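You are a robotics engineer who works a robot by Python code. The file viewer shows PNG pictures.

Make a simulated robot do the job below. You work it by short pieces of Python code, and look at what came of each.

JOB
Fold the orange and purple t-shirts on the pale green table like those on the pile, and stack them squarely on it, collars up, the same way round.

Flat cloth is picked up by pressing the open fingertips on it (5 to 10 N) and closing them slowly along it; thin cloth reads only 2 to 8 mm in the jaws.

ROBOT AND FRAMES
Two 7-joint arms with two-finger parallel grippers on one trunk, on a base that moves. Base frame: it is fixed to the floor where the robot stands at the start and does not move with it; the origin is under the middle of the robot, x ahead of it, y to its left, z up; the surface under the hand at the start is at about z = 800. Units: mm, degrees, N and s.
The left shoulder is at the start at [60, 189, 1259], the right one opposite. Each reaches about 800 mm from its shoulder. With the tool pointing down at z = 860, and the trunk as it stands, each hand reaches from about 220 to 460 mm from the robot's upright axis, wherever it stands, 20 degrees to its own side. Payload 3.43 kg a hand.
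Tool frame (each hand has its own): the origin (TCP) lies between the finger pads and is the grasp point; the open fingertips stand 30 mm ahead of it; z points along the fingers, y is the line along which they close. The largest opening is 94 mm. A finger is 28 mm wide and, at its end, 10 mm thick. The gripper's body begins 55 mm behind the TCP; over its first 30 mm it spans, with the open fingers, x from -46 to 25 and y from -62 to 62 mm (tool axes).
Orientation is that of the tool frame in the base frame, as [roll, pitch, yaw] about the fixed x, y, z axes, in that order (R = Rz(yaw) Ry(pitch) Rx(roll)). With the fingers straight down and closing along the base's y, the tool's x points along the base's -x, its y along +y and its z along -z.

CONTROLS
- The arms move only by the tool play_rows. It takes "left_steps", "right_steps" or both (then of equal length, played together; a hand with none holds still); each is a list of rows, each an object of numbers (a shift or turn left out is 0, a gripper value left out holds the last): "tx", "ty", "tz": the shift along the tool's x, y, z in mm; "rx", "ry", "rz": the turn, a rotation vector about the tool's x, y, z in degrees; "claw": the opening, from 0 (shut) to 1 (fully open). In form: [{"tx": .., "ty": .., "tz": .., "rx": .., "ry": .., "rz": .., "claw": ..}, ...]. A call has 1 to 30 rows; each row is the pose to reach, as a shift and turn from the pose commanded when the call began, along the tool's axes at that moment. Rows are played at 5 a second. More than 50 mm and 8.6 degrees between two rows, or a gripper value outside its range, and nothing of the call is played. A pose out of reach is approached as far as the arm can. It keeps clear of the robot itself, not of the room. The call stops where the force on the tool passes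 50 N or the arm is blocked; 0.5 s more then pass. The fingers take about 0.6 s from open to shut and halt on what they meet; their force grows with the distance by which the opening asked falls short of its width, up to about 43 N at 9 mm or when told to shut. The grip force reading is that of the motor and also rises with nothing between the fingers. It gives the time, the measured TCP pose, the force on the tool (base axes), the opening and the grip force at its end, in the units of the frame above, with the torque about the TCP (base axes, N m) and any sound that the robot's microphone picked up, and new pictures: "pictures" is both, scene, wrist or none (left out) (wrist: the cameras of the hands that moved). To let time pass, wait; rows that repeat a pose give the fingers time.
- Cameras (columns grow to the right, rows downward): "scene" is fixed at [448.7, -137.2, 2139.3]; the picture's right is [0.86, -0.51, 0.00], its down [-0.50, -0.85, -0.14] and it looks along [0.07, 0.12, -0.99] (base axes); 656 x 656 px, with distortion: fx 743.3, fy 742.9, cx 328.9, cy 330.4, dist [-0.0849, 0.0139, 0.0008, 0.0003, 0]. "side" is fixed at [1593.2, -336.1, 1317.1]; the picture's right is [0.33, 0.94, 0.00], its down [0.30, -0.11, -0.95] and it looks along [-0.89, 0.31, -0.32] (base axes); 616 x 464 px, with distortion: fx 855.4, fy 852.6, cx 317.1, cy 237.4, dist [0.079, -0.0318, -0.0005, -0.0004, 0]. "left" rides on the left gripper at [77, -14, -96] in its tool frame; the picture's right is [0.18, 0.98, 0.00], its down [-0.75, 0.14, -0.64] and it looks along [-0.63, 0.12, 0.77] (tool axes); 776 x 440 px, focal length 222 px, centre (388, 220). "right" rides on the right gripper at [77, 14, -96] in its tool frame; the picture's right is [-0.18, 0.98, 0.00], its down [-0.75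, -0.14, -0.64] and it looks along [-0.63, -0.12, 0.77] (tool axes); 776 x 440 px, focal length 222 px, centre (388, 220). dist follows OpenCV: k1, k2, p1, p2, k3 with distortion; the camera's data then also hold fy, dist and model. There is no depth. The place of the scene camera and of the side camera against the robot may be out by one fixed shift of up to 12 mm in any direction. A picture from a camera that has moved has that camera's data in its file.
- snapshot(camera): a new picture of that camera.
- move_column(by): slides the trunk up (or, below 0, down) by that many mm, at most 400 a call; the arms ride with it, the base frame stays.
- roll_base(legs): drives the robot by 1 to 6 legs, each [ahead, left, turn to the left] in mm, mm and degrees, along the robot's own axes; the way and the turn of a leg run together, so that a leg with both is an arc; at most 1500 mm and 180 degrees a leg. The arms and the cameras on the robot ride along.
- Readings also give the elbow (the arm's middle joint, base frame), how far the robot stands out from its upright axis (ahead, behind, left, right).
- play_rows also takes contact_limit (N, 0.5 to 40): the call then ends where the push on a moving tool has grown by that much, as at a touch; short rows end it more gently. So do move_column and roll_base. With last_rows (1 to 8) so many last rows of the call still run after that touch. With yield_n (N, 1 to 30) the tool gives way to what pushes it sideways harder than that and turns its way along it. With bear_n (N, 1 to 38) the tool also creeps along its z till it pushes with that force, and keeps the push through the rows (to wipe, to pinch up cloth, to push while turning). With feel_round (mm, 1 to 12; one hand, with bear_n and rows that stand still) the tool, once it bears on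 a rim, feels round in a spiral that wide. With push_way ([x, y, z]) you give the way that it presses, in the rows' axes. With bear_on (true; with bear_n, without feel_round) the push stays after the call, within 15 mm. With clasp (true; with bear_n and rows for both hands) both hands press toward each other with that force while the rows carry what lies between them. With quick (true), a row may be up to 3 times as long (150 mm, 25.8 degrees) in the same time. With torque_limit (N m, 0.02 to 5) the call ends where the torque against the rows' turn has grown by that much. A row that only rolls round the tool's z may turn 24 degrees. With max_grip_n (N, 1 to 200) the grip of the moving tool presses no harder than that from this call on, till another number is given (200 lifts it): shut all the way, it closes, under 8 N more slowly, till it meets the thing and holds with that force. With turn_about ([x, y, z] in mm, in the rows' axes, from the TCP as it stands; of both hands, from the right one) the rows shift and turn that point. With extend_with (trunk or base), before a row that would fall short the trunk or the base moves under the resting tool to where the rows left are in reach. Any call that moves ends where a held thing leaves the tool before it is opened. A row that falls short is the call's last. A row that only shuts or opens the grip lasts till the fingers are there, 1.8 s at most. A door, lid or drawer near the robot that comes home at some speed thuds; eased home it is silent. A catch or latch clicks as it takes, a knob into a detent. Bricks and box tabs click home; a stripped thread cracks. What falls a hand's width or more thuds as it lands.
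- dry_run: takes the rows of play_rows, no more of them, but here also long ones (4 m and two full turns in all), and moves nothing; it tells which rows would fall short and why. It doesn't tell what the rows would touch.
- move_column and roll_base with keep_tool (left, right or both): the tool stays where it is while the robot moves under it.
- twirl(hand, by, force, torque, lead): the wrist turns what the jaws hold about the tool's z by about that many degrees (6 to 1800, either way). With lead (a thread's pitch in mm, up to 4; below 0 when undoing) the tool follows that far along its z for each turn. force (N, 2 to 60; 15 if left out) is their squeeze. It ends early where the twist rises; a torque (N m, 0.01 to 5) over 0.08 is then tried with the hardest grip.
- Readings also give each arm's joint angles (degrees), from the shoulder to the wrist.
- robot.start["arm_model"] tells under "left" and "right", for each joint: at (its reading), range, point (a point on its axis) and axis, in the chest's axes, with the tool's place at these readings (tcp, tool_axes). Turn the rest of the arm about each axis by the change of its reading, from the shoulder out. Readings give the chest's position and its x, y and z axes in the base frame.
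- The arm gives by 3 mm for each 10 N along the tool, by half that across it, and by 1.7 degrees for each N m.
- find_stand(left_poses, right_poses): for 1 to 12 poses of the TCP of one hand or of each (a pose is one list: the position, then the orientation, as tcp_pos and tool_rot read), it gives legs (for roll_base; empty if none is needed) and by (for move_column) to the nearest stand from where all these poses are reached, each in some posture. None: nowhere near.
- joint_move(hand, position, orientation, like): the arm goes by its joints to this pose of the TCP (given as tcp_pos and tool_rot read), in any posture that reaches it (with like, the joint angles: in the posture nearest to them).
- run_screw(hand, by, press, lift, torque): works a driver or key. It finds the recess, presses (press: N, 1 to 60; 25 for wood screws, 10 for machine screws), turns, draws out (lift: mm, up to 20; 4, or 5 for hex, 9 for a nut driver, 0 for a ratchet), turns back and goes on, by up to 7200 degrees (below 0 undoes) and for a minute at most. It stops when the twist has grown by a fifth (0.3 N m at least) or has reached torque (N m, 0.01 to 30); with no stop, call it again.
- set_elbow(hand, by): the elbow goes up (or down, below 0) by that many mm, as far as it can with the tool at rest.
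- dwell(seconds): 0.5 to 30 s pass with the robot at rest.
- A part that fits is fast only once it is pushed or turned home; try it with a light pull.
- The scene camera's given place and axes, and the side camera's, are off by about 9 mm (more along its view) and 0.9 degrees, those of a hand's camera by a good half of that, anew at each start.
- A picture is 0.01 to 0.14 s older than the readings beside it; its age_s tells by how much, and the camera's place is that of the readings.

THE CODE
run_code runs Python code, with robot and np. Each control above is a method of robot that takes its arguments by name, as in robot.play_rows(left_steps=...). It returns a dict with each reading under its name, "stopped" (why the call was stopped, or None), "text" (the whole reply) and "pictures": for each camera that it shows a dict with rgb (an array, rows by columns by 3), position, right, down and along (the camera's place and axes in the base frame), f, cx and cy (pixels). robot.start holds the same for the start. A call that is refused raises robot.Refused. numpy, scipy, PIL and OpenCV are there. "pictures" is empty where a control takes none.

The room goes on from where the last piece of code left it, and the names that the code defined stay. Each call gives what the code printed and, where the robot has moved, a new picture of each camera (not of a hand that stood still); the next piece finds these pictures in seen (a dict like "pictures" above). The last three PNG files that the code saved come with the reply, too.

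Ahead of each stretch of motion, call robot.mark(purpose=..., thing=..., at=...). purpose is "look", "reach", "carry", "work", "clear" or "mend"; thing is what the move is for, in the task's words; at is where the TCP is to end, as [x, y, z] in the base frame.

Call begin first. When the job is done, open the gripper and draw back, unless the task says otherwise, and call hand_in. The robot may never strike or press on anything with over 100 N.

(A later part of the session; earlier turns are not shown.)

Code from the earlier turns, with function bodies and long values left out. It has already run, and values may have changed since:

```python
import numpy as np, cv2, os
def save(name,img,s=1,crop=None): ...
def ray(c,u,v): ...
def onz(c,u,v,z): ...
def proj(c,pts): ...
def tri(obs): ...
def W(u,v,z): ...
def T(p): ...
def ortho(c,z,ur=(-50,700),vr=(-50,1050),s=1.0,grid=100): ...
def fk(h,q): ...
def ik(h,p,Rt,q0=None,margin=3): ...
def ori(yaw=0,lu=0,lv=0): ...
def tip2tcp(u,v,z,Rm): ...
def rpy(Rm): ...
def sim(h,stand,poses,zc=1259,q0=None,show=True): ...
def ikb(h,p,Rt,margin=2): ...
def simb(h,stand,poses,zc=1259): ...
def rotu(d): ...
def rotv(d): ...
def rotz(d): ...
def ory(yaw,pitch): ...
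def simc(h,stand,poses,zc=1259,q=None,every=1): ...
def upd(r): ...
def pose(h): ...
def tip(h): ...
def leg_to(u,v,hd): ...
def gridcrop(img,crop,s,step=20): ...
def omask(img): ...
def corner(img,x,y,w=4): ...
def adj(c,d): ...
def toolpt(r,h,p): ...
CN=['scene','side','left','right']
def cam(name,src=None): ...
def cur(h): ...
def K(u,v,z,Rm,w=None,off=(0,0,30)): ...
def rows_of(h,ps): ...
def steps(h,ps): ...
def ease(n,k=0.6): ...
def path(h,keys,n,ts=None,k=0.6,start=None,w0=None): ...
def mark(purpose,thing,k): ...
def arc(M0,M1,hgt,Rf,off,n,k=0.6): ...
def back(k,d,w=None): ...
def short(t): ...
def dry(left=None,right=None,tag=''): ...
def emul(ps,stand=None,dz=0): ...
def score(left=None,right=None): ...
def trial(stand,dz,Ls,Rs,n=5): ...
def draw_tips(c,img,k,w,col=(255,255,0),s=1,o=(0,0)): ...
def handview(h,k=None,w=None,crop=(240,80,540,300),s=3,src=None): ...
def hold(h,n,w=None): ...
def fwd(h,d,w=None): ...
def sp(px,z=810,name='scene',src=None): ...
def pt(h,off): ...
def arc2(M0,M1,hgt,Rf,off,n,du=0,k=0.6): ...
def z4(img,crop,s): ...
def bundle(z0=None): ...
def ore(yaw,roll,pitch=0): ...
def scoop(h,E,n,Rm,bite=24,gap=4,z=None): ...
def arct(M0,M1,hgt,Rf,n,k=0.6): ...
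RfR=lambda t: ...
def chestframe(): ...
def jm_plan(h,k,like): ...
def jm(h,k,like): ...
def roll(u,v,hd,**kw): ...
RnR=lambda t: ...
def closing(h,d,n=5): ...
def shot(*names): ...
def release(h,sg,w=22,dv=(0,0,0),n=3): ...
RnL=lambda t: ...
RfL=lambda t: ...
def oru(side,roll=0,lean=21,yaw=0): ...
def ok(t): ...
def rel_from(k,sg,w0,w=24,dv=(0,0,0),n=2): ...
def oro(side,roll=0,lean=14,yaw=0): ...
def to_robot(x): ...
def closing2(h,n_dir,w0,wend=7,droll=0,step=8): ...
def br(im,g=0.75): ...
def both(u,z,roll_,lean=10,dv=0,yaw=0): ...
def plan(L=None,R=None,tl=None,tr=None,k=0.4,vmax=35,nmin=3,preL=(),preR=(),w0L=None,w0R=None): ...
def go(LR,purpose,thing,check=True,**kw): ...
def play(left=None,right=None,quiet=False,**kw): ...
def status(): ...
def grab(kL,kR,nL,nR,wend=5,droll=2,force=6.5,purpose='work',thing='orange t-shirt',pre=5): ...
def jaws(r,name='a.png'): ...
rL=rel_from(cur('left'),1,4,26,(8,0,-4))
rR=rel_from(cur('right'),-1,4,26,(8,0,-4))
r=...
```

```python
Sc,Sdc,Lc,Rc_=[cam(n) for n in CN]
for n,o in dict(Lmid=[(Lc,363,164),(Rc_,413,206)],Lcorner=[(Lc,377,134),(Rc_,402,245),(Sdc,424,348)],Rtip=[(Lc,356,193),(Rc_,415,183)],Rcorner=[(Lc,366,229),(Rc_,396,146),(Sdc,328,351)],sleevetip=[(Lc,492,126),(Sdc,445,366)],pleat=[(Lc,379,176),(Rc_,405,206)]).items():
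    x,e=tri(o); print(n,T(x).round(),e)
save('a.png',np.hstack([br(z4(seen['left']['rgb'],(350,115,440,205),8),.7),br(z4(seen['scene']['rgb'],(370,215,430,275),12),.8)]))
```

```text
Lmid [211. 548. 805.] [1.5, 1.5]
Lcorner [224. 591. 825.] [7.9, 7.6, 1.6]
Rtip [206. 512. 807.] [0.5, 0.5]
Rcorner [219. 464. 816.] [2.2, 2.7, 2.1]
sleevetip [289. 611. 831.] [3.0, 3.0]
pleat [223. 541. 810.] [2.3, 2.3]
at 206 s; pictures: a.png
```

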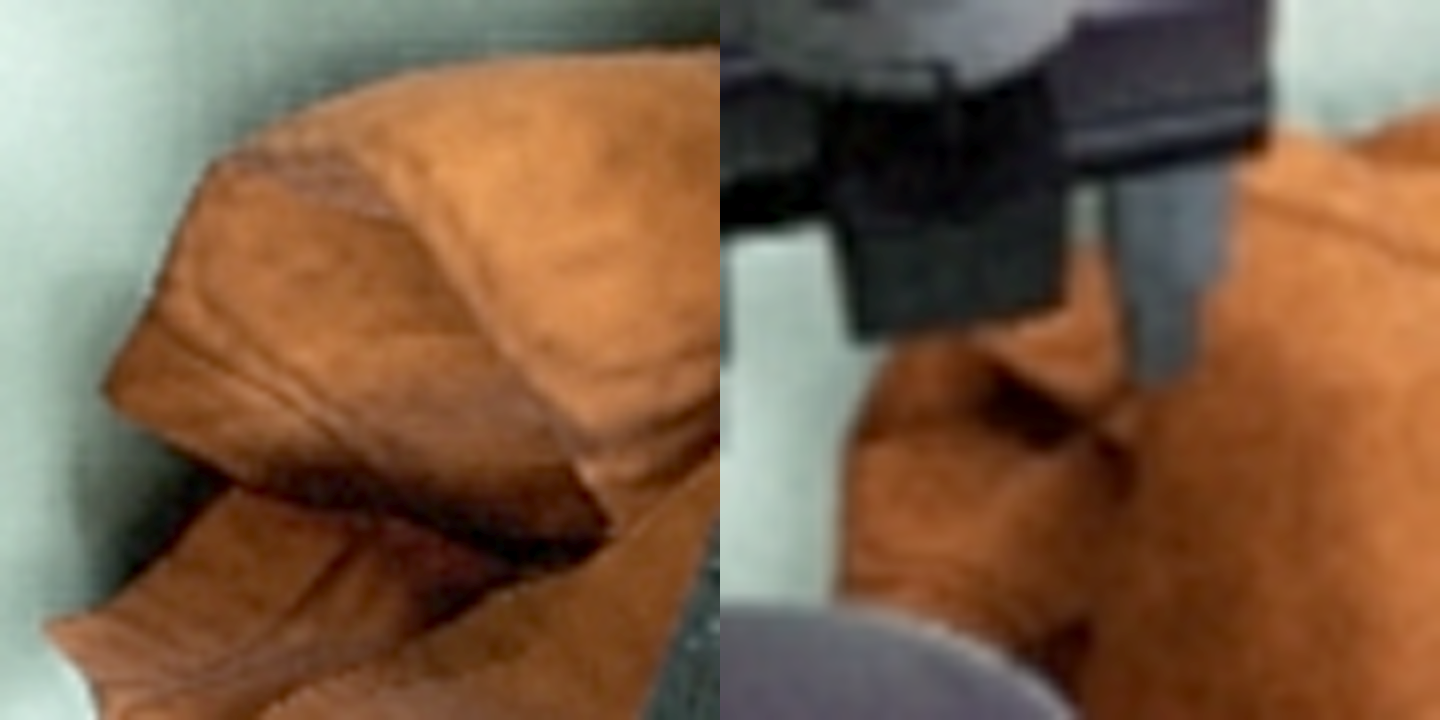

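```python
n_=(1,0)
gL,dL=scoop('left',(214,577),n_,oro(1,4,12,0),bite=38,z=803); gR,dR=scoop('right',(211,478),n_,oro(-1,4,12,0),bite=38,z=806)
r=grab(gL,gR,n_,n_)
if r and min(r['left_width'],r['right_width'])>2.5:
    jaws(r)
    a,b_=tip('left'),tip('right')
    r=go(plan([K(a[0]-12,a[1]+18,835,oro(1,0,12,0)),K(160,623,850,oro(1,-8,12,0))],[K(b_[0]-12,b_[1]-4,838,oro(-1,0,12,0)),K(160,468,853,oro(-1,-8,12,0))],[.35,1],[.35,1],vmax=16),'work','orange t-shirt')
```

```text
t 207.9 base [-201.  569.] -1.0 chest 1253
  l [231.2 577.8 805.4] w 42.6 gf 0.2 F [0.5, -0.5, 0.8] q [-19, 47, 60, 56, 46, 14, -115]
  r [228.8 477.2 809.3] w 42.9 gf 0.2 F [-0.5, -0.2, 1.0] q [-9, 41, 68, 53, 43, 16, -124]
pressed {'left': (np.float64(802.7), 7.8), 'right': (np.float64(806.7), 5.1)}
t 210.9 base [-201.  569.] -1.0 chest 1253
  l [249.4 576.6 804.2] w 2.2 gf 34.9 F [-0.6, 0.4, 5.7] q [-19, 49, 58, 54, 45, 13, -114]
  r [247.5 477.3 807.3] w 3.6 gf 39.3 F [-1.7, 0.2, 6.5] q [-9, 44, 67, 50, 43, 16, -124]
at 211 s; pictures: scene, right, left, side
```

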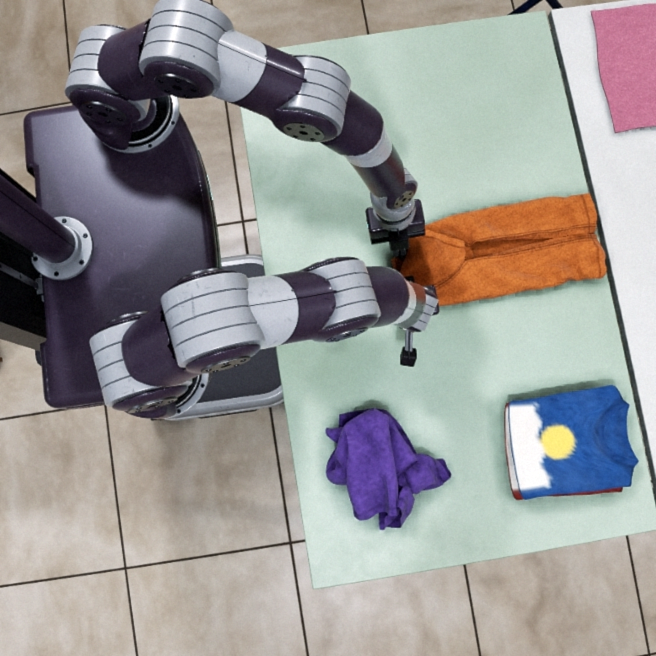

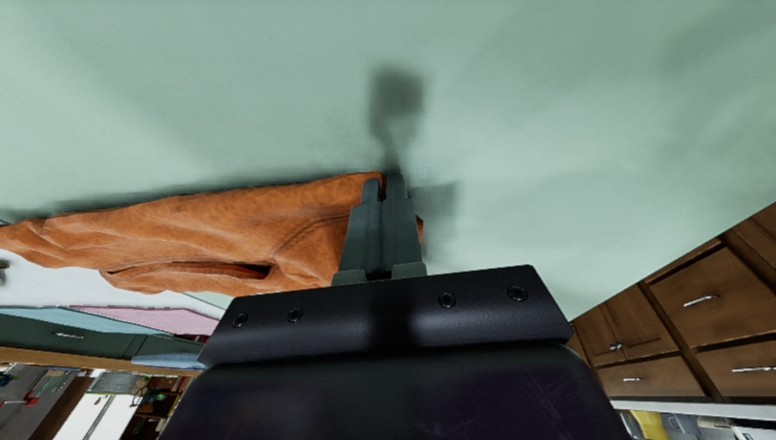

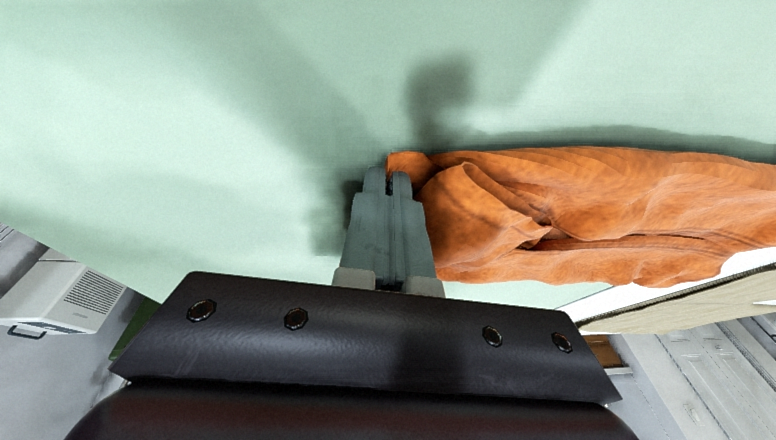

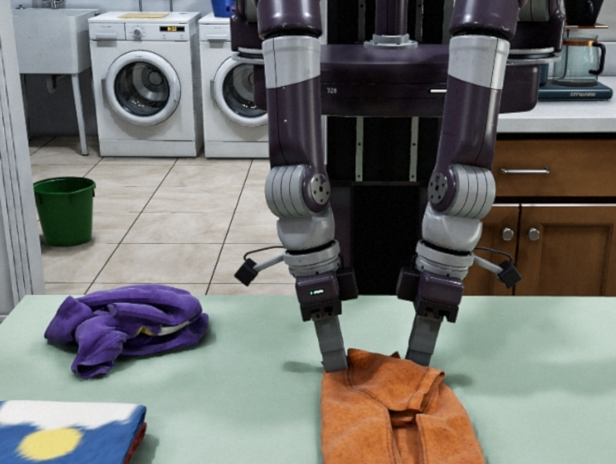

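```python
a,b_=tip('left'),tip('right')
r=go(plan([K(a[0]-12,a[1]+18,835,oro(1,0,12,0)),K(160,621,850,oro(1,-8,12,0))],[K(b_[0]-12,b_[1]-4,838,oro(-1,0,12,0)),K(160,471,853,oro(-1,-8,12,0))],[.35,1],[.35,1],vmax=16),'work','orange t-shirt',pictures='scene')
if r: save('a.png',np.hstack([ortho(cam('scene',r['pictures']),812,(100,630),(400,700),1.1,50)]))
```

```text
t 213.4 base [-201.  569.] -1.0 chest 1253
  l [160.7 621.3 848. ] w 2.2 gf 33.8 F [0.3, -0.2, -0.5] q [-14, 35, 60, 72, 40, 22, -113]
  r [159.8 471.  851.9] w 3.4 gf 39.5 F [-0.2, 0.1, 0.6] q [-8, 32, 65, 69, 34, 24, -114]
at 214 s; pictures: scene, right, left, side, a.png
```

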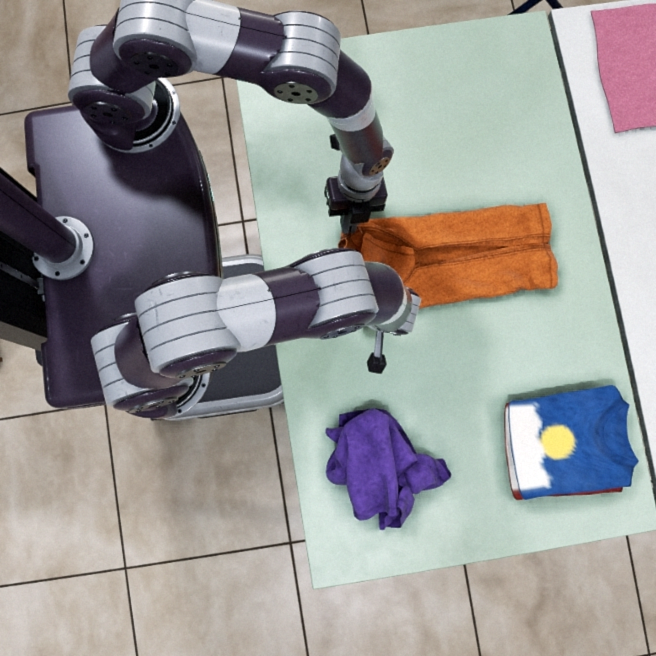

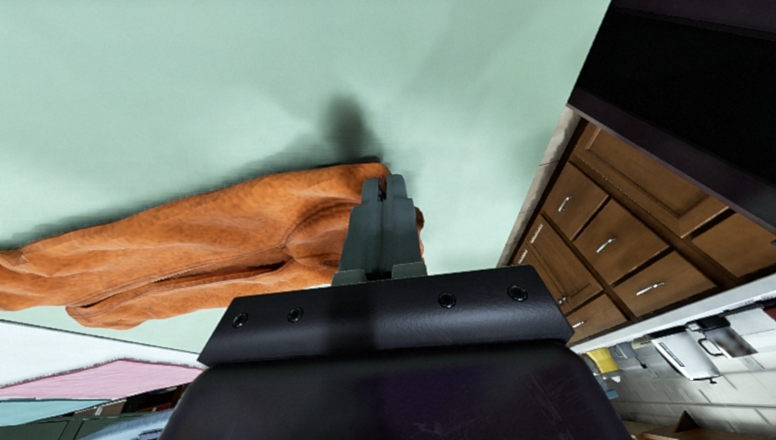

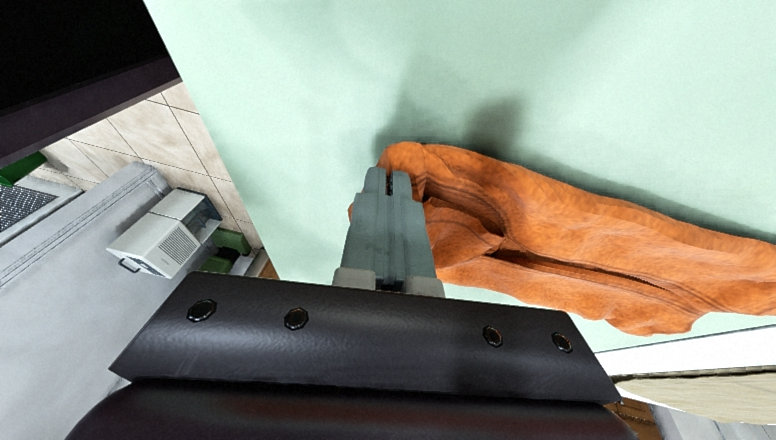

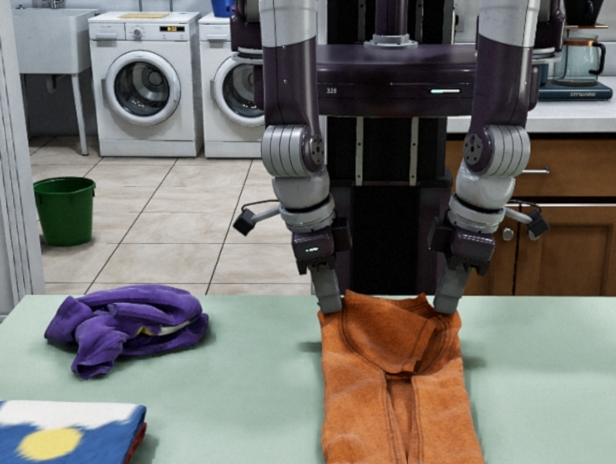

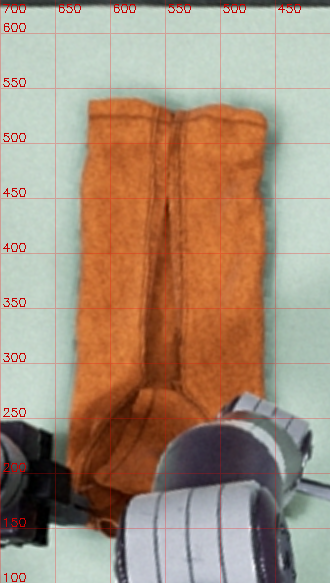

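```python
r=go(plan([K(212,619,912,oro(1,-8,12,0))],[K(212,469,915,oro(-1,-8,12,0))],vmax=20),'work','orange t-shirt')
if r and not r['stopped']:
    mark('work','orange t-shirt',W(485,466,832)); r=roll(8,566,-1)
    if not r['stopped']:
        r=go(plan([K(462,615,872,oro(1,-12,12,-1)),K(486,614,829,oro(1,-18,12,-2))],[K(460,467,875,oro(-1,-12,12,-1)),K(481,466,832,oro(-1,-18,12,-2))],vmax=18),'work','orange t-shirt',pictures='both')
        if r: pc=r['pictures']; save('a.png',np.hstack([ortho(cam(n,pc),820,(280,600),(420,680),1.5,50) for n in('scene','left','right')]))
```

```text
t 215.2 base [-201.  569.] -1.0 chest 1253
  l [212.4 619.7 910. ] w 2.2 gf 33.7 F [0.3, 0.1, -0.4] q [-12, 33, 49, 75, 27, 31, -100]
  r [212.5 469.5 913.3] w 3.4 gf 39.8 F [-0.1, 0.2, 0.7] q [-7, 30, 55, 70, 23, 34, -103]
t 220.0 base [ 13. 567.] -0.9 chest 1250
  l [484.9 613.8 830.1] w 2.2 gf 33.6 F [0.0, -0.1, -0.5] q [-10, 71, 25, 49, 18, 53, -93]
  r [480.  466.6 833. ] w 3.6 gf 39.7 F [0.1, 0.6, 1.2] q [-6, 66, 32, 47, 18, 52, -94]
at 221 s; pictures: scene, right, left, side, a.png
```

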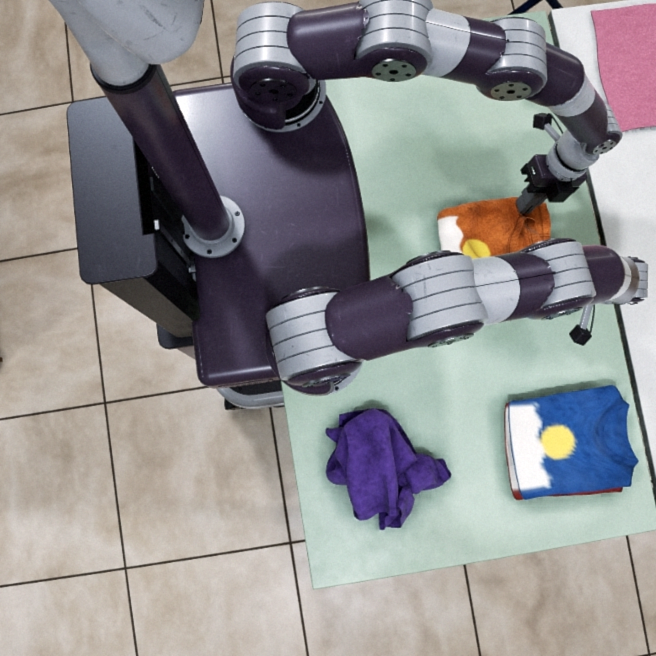

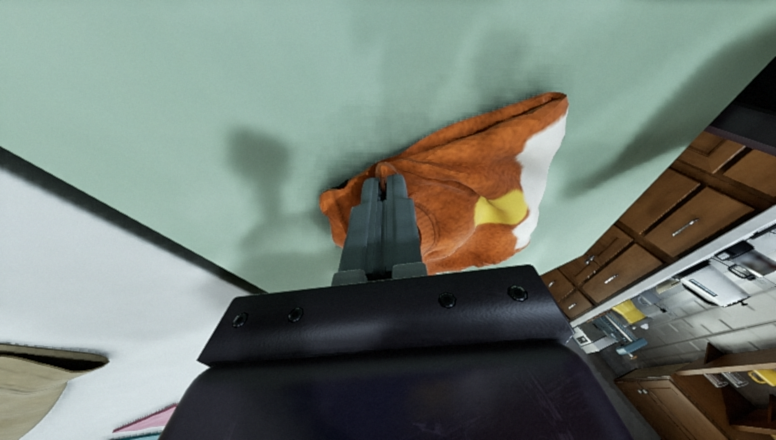

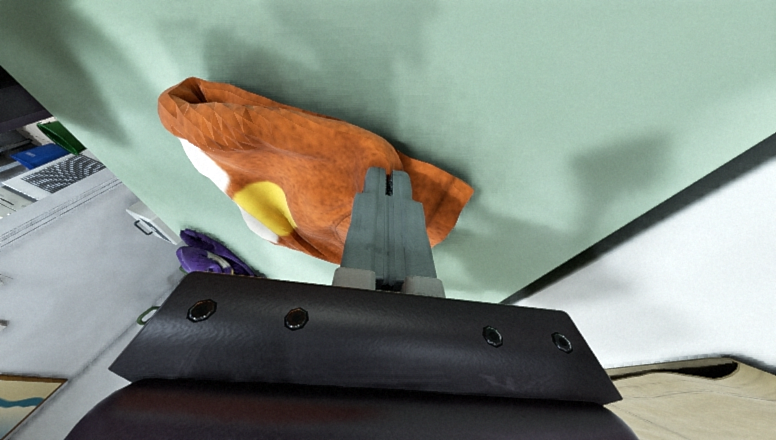

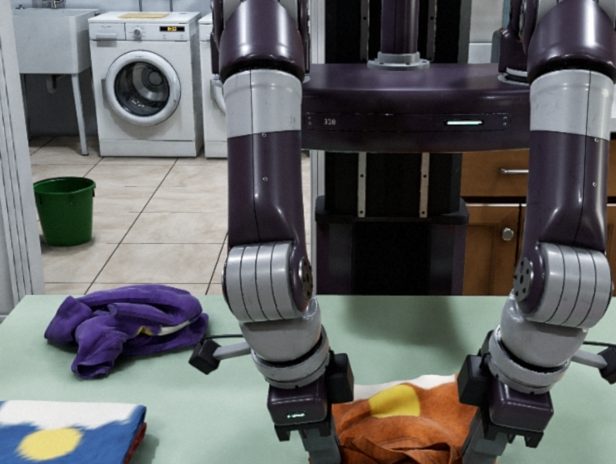

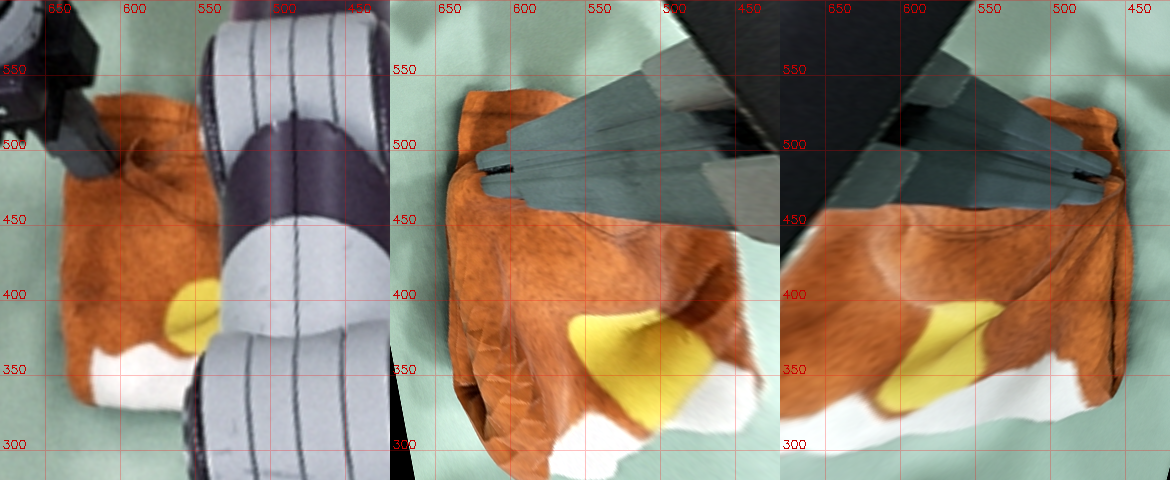

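```python
eL=K(509,614,826,oru(1)if 0 else oro(1,-12,12,-2)); eR=K(504,465,829,oro(-1,-12,12,-2))
r=go(plan([eL],[eR],vmax=10),'work','orange t-shirt')
if r and not r['stopped']:
    rL=rel_from(eL,1,2,26,(6,0,0)); rR=rel_from(eR,-1,3,26,(6,0,0))
    r=go(plan([K(530,616,850,oro(1,-6,12,-2),40),K(535,598,868,oro(1,-4,9,-2),56)],[K(525,463,853,oro(-1,-6,12,-2),40),K(530,482,870,oro(-1,-4,9,-2),56)],preL=rL,preR=rR,vmax=14),'reach','orange t-shirt',pictures='both')
    if r: pc=r['pictures']; save('a.png',np.hstack([ortho(cam(n,pc),815,(290,600),(420,680),1.6,50) for n in('scene','left','right')]))
```

```text
t 221.8 base [ 13. 567.] -0.9 chest 1254
  l [508.7 613.9 826.7] w 2.2 gf 34.1 F [0.0, 0.0, 0.2] q [-10, 71, 26, 48, 19, 47, -94]
  r [503.1 465.5 829.6] w 3.6 gf 39.4 F [0.0, 0.3, 1.1] q [-6, 67, 31, 48, 19, 46, -97]
t 223.7 base [ 13. 567.] -0.9 chest 1254
  l [534.  597.3 868.6] w 56.5 gf 0.2 F [0.1, 0.1, -0.2] q [-13, 61, 28, 54, 15, 39, -90]
  r [528.9 482.5 870.6] w 55.6 gf 0.0 F [-0.2, 0.0, 0.6] q [-9, 58, 33, 54, 16, 39, -92]
at 224 s; pictures: scene, right, left, side, a.png
```

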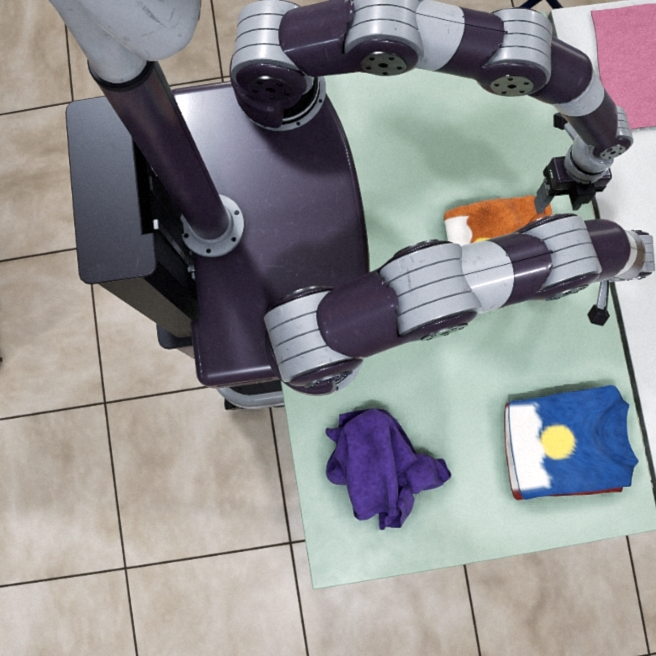

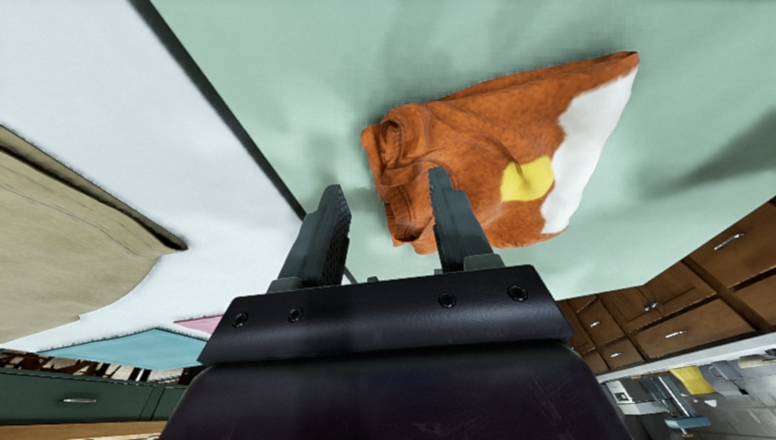

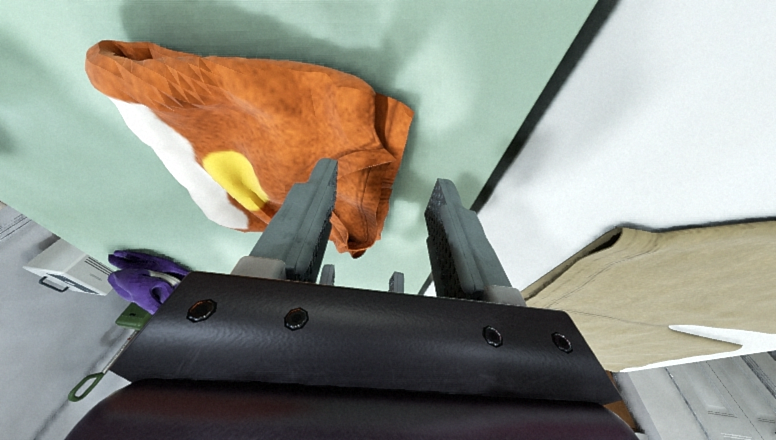

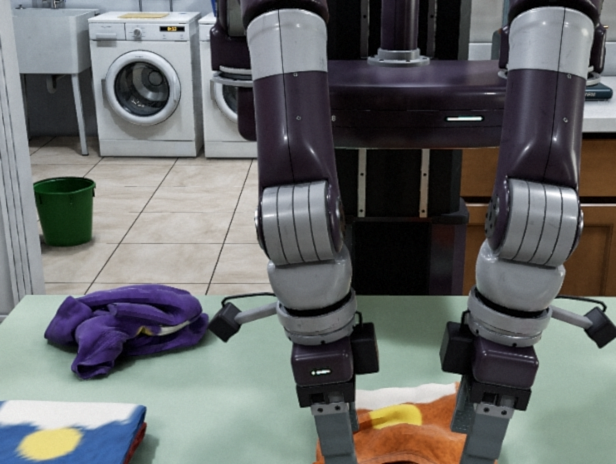

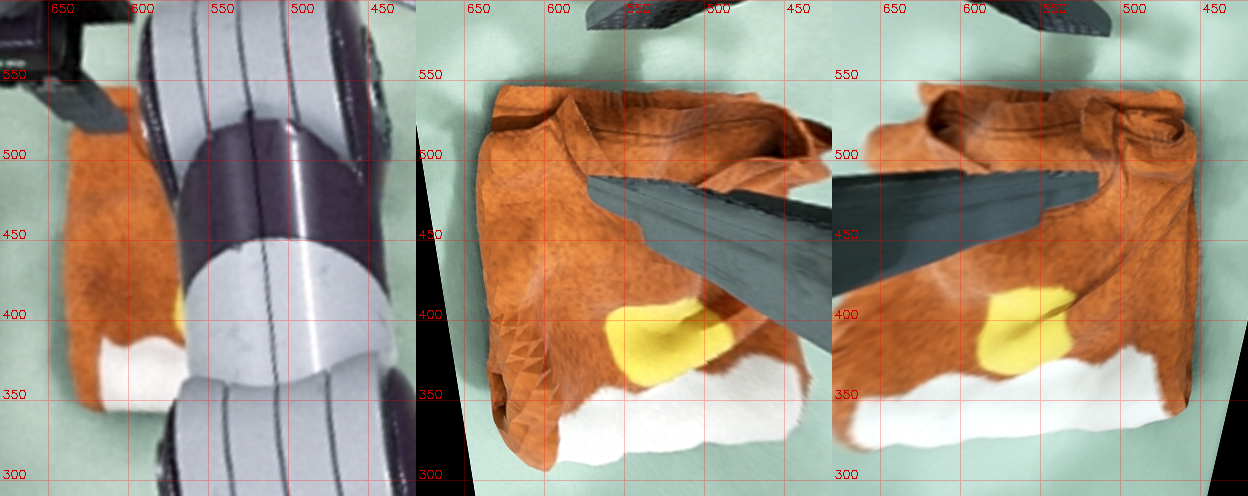

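```python
n_=(-1,0.035)
gL,dL=scoop('left',(547,601),n_,oro(1,-5,7,-2),bite=52,z=803.5); gR,dR=scoop('right',(543,481),n_,oro(-1,-5,7,-2),bite=52,z=807)
r=grab(gL,gR,n_,n_,wend=7,droll=4,force=7)
if r: jaws(r)
```

```text
t 225.4 base [ 13. 567.] -0.9 chest 1255
  l [522.9 602.1 807.1] w 56.5 gf 0.1 F [0.2, 0.2, 0.7] q [-14, 72, 27, 47, 13, 38, -88]
  r [518.3 482.1 810.5] w 55.5 gf 0.0 F [-0.2, -0.4, 2.0] q [-10, 68, 32, 48, 13, 36, -89]
pressed {'left': (np.float64(803.0), 4.9), 'right': (np.float64(807.9), 6.5)}
t 228.5 base [ 13. 567.] -0.9 chest 1255
  l [499.  601.6 804.2] w 8.5 gf 8.7 F [1.9, -1.0, 6.2] q [-14, 71, 28, 49, 14, 40, -87]
  r [495.5 483.4 810.2] w 8.7 gf 36.9 F [2.1, 0.0, 7.7] q [-10, 67, 32, 50, 14, 38, -90]
at 228 s; pictures: scene, right, left, side, a.png
```

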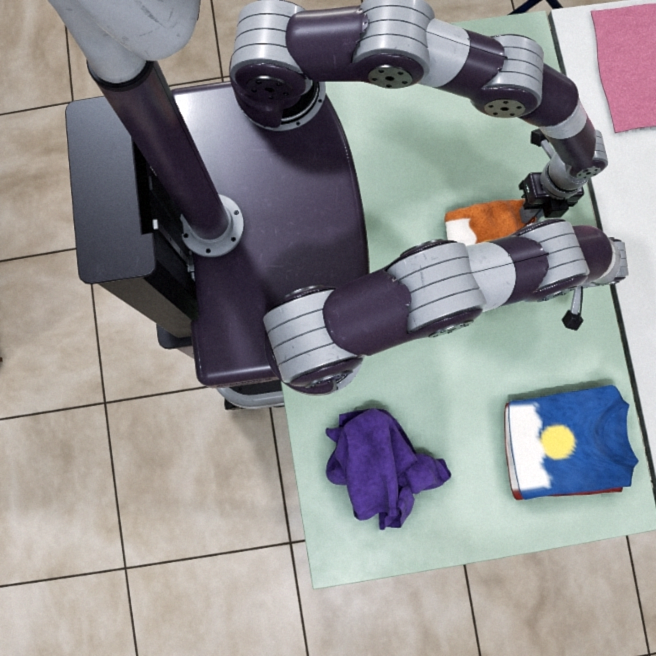

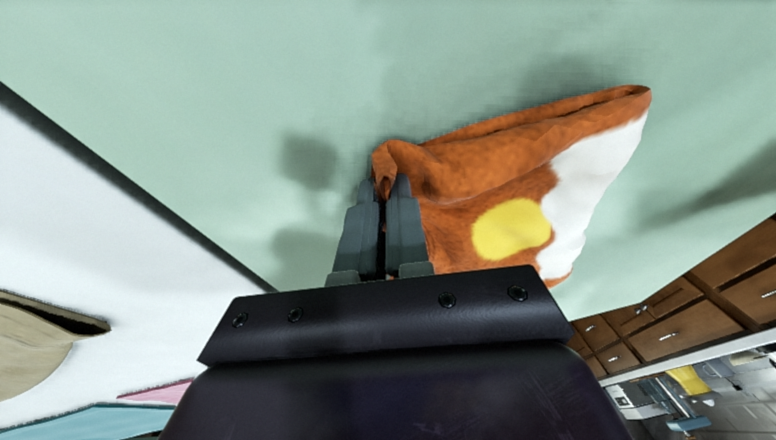

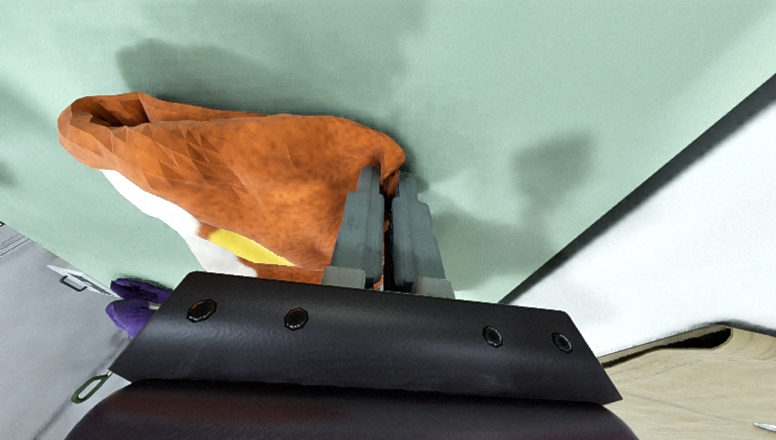

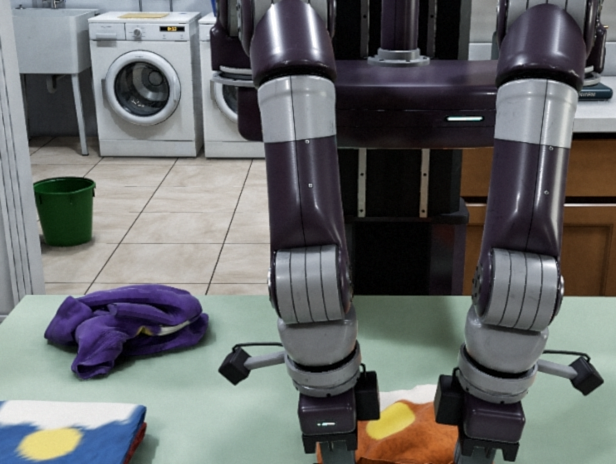

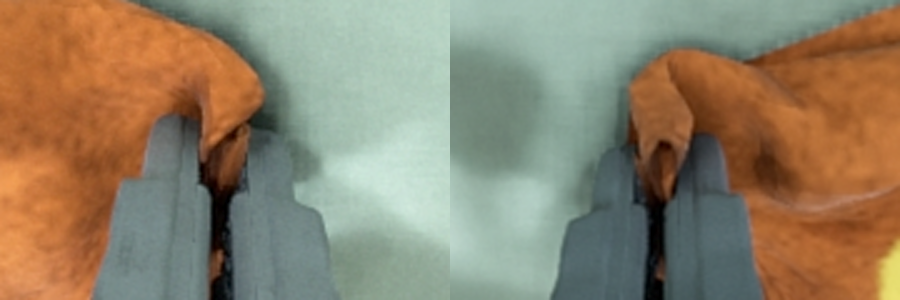

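```python
r=go(plan([K(478,603,875,oro(1,-6,8,-1))],[K(476,482,880,oro(-1,-6,8,-1))],vmax=16),'carry','orange t-shirt')
```

```text
t 230.1 base [ 13. 567.] -0.9 chest 1254
  l [475.9 604.  873.1] w 8.1 gf 6.9 F [0.4, -0.5, -0.7] q [-14, 51, 36, 65, 18, 33, -91]
  r [474.4 481.5 877.5] w 8.5 gf 37.1 F [0.0, 0.4, 0.3] q [-11, 48, 40, 64, 16, 34, -92]
at 230 s; pictures: scene, right, left, side
```

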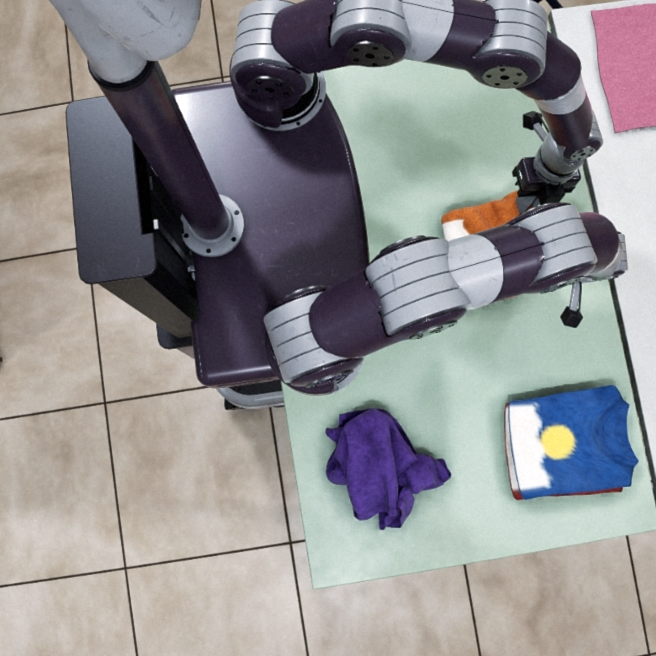

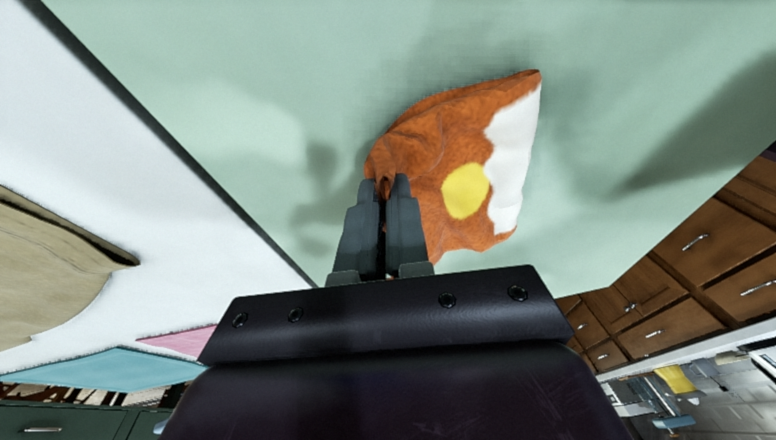

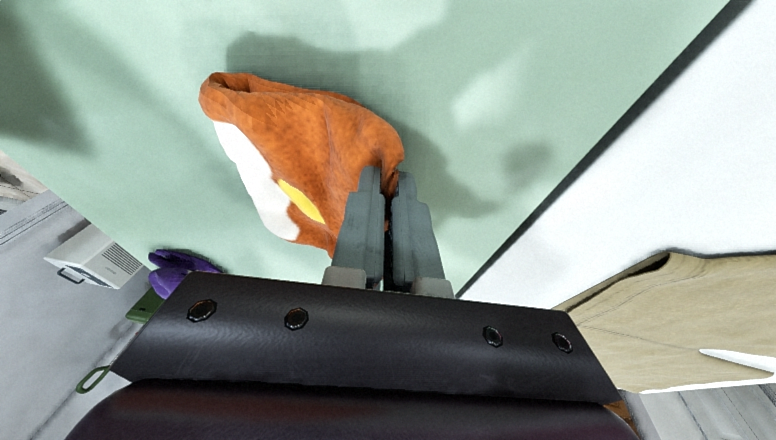

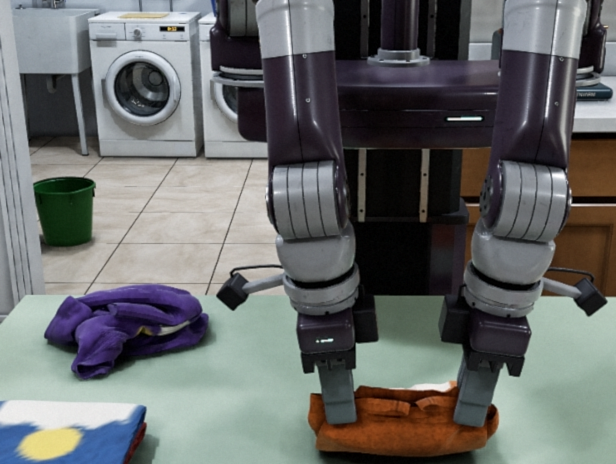

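```python
r=go(plan([K(425,604,960,oro(1,-4,9,0)),K(405,604,1045,oro(1,-2,10,0))],[K(425,482,964,oro(-1,-4,9,0)),K(405,482,1049,oro(-1,-2,10,0))],vmax=22),'carry','orange t-shirt')
if r and not r['stopped']:
    mark('carry','orange t-shirt',W(395,180,1060))
    r=roll(58,335,-5); status()
    if not r['stopped']:
        r=go(plan([K(398,242,1030,oro(1,-4,10,-2))],[K(394,120,1034,oro(-1,-4,10,-2))],vmax=18,k=0.9),'carry','orange t-shirt')
```

```text
t 232.7 base [ 13. 567.] -0.9 chest 1254
  l [ 404.   605.1 1043.1] w 8.1 gf 6.4 F [0.5, 0.0, -0.6] q [-17, 12, 40, 96, 18, 34, -88]
  r [ 404.8  483.5 1046.8] w 8.5 gf 37.1 F [-0.1, 0.1, 0.0] q [-12, 9, 43, 94, 17, 36, -93]
t 235.1 base [ 57. 335.] -5.2 chest 1255
  l [ 451.4  347.5 1042.8] w 8.1 gf 6.9 F [0.4, -0.5, -0.7] q [-17, 12, 40, 96, 18, 34, -88]
  r [ 443.2  225.6 1046.4] w 8.5 gf 36.9 F [-0.2, 0.1, 0.3] q [-12, 9, 43, 94, 17, 36, -92]
t 238.0 base [ 57. 335.] -5.2 chest 1255
  l [ 397.7  242.2 1030. ] w 8.1 gf 6.6 F [0.3, -0.3, -0.5] q [-35, 16, 39, 93, 21, 31, -69]
  r [ 393.8  120.6 1034.3] w 8.5 gf 37.8 F [-0.2, 0.3, 0.2] q [7, 3, 48, 100, 16, 36, -113]
at 238 s; pictures: scene, right, left, side
```

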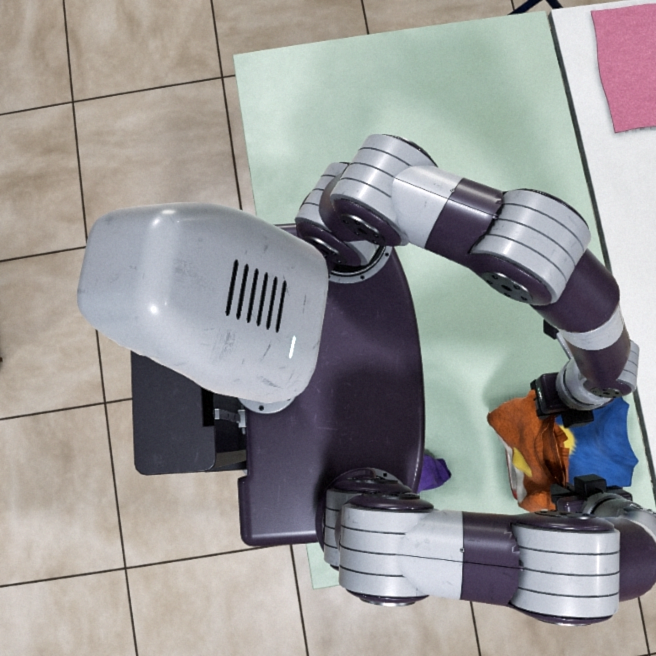

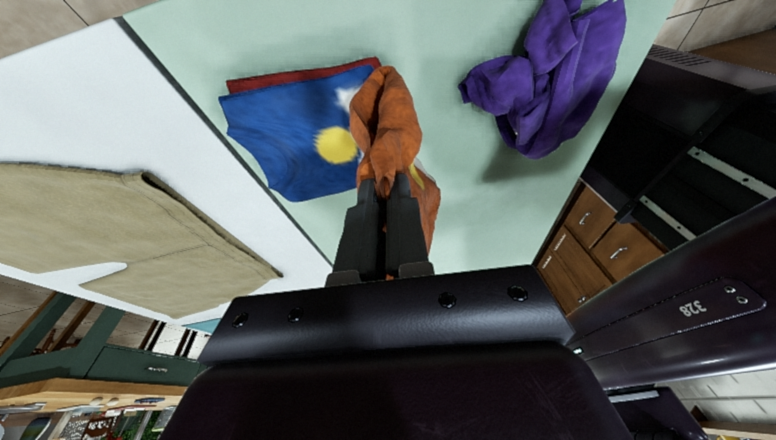

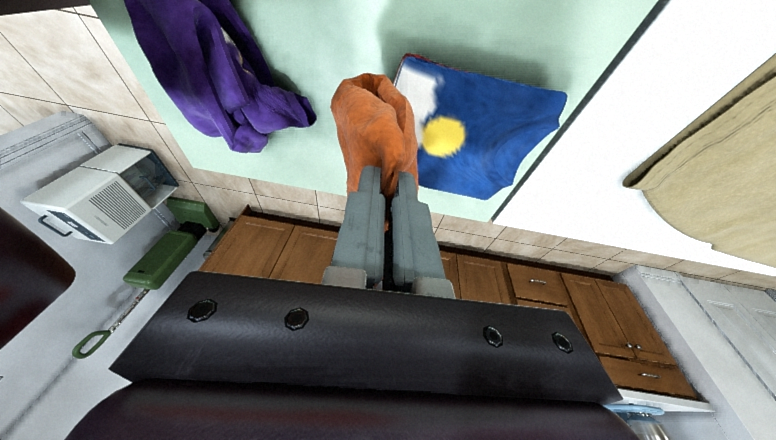

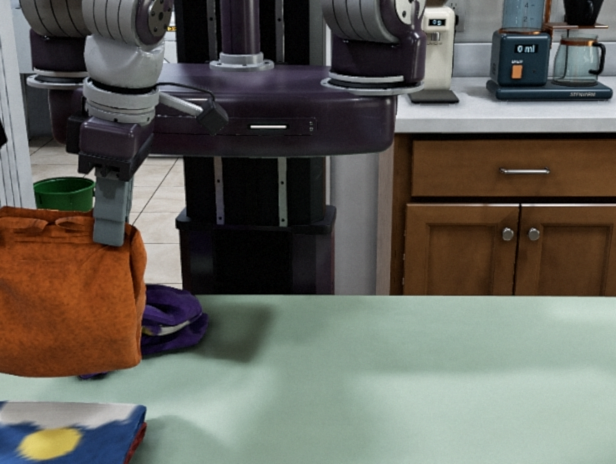

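```python
Sc,Sdc,Lc,Rc_=[cam(n) for n in CN]
x,e=tri([(Lc,364,76),(Sdc,137,368)]); print('botL',T(x).round(),e); zb=x[2]
print('botR',T(onz(Rc_,385,68,zb)).round(),'scene L',T(onz(Sc,488,417,zb+15)).round(),'side mid',T(onz(Sdc,50,377,zb)).round())
for n,o in dict(FL=[(Lc,567,94),(Rc_,290,201)],tipL=[(Lc,560,126),(Rc_,270,189)],tipR=[(Lc,514,184),(Rc_,228,135)],FR=[(Lc,487,200),(Rc_,218,98)],NL=[(Lc,405,57),(Sdc,146,407)]).items():
    x,e=tri(o); print(n,T(x).round(),e)
print('NR',T(onz(Rc_,376,66,842)).round())
```

```text
botL [356. 251. 865.] [0.1, 0.1]
botR [375.  97. 865.] scene L [342. 246. 880.] side mid [376. 160. 865.]
FL [595. 266. 833.] [0.5, 0.5]
tipL [612. 231. 833.] [0.6, 0.6]
tipR [610. 129. 832.] [1.7, 1.7]
FR [586.  85. 832.] [1.4, 1.4]
NL [397. 268. 838.] [1.0, 1.0]
NR [384.  98. 842.]
at 238 s; pictures: none, as the robot has not moved
```

```python
def pair(u,z,roll_,vc=181,half=61,yaw=-2,lean=10,du=0,w=None):
    s=np.sin(np.radians(yaw))*half
    return K(u-s+du,vc+half,z-2,oro(1,roll_,lean,yaw),w),K(u+s-du,vc-half,z+2,oro(-1,roll_,lean,yaw),w)
ks=[pair(422,1022,-4,183,du=3),pair(432,1000,-4,183,du=3),pair(478,968,-5,182,du=1),pair(525,915,-6,181),pair(556,853,-8,180)]
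tsx=[.15,.3,.52,.76,1]
r=go(plan([k[0] for k in ks],[k[1] for k in ks],tsx,tsx,vmax=16),'carry','orange t-shirt',pictures='both')
if r: pc=r['pictures']; save('a.png',np.hstack([ortho(cam(n,pc),848,(340,650),(50,310),1.6,50) for n in('scene','left','right')]))
```

```text
t 243.2 base [ 57. 335.] -5.2 chest 1255
  l [557.2 241.5 852. ] w 8.2 gf 7.5 F [0.1, -0.6, 1.7] q [-22, 72, 22, 44, 17, 46, -76]
  r [552.7 120.1 856.7] w 8.5 gf 37.3 F [-0.9, 1.1, 4.6] q [3, 63, 31, 50, 13, 46, -105]
at 244 s; pictures: scene, right, left, side, a.png
```

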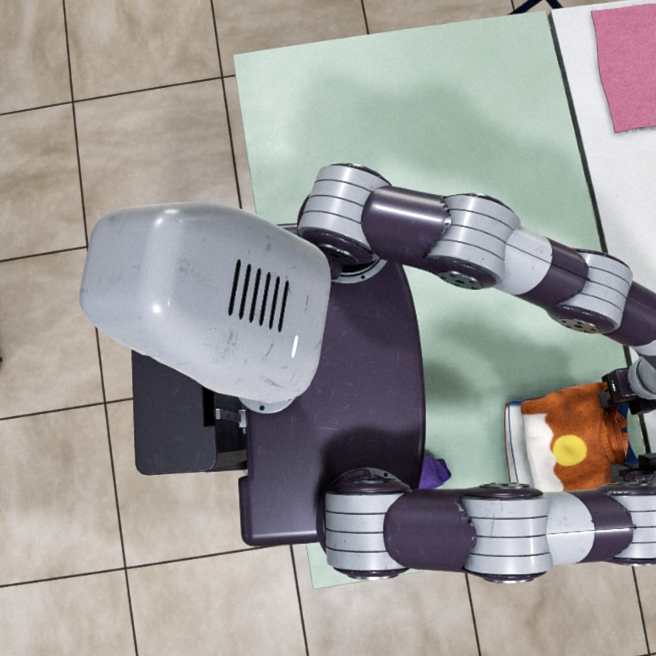

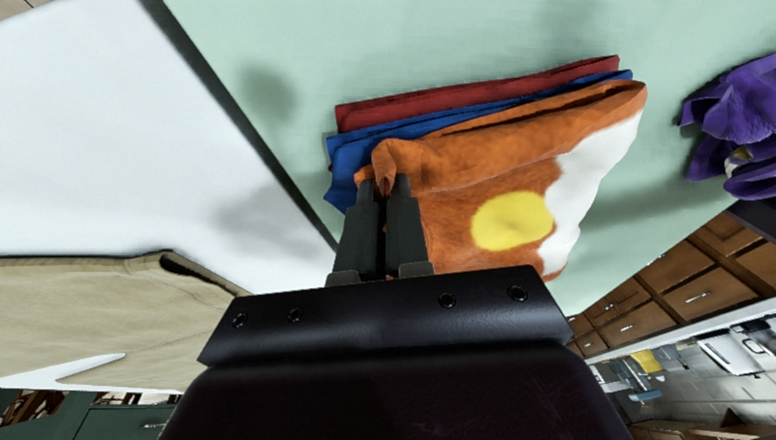

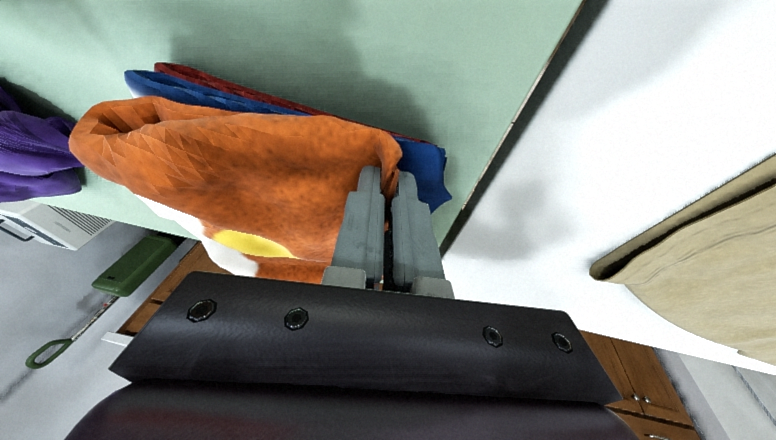

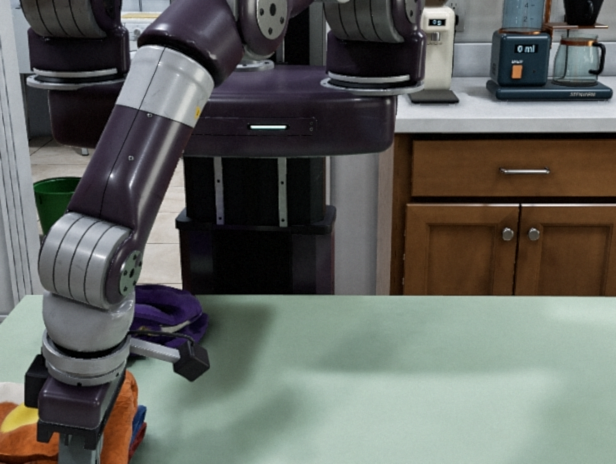

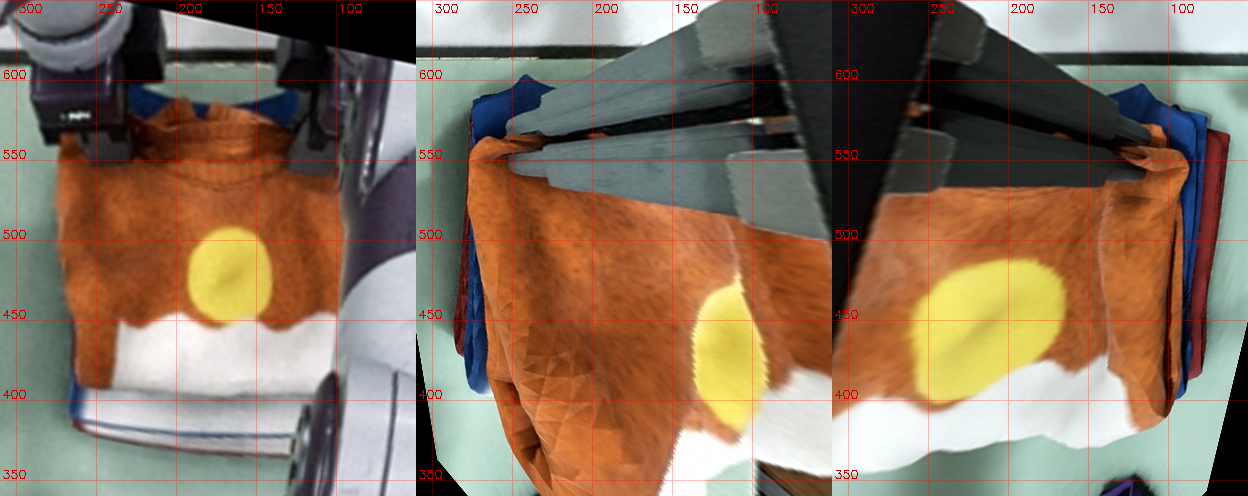

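```python
rL=rel_from(cur('left'),1,8,30,(8,0,3)); rR=rel_from(cur('right'),-1,8,30,(8,0,4))
ks=[pair(580,880,-2,180,63,w=36),pair(560,950,0,215,115,w=40)]
r=go(plan([k[0] for k in ks],[k[1] for k in ks],[.45,1],[.45,1],preL=rL,preR=rR,vmax=16),'clear','orange t-shirt',pictures='both')
if r: pc=r['pictures']; save('a.png',np.hstack([ortho(cam(n,pc),855,(340,650),(50,310),1.6,50) for n in('scene','left','right')]))
```

```text
t 251.4 base [ 57. 335.] -5.2 chest 1255
  l [562.9 330.9 948.2] w 39.1 gf 0.1 F [0.2, -0.5, -0.3] q [-14, 41, 35, 68, 18, 34, -88]
  r [554.6 100.9 952.3] w 38.7 gf 0.0 F [-0.4, 0.0, 0.6] q [5, 40, 37, 64, 15, 41, -110]
at 251 s; pictures: scene, right, left, side, a.png
```

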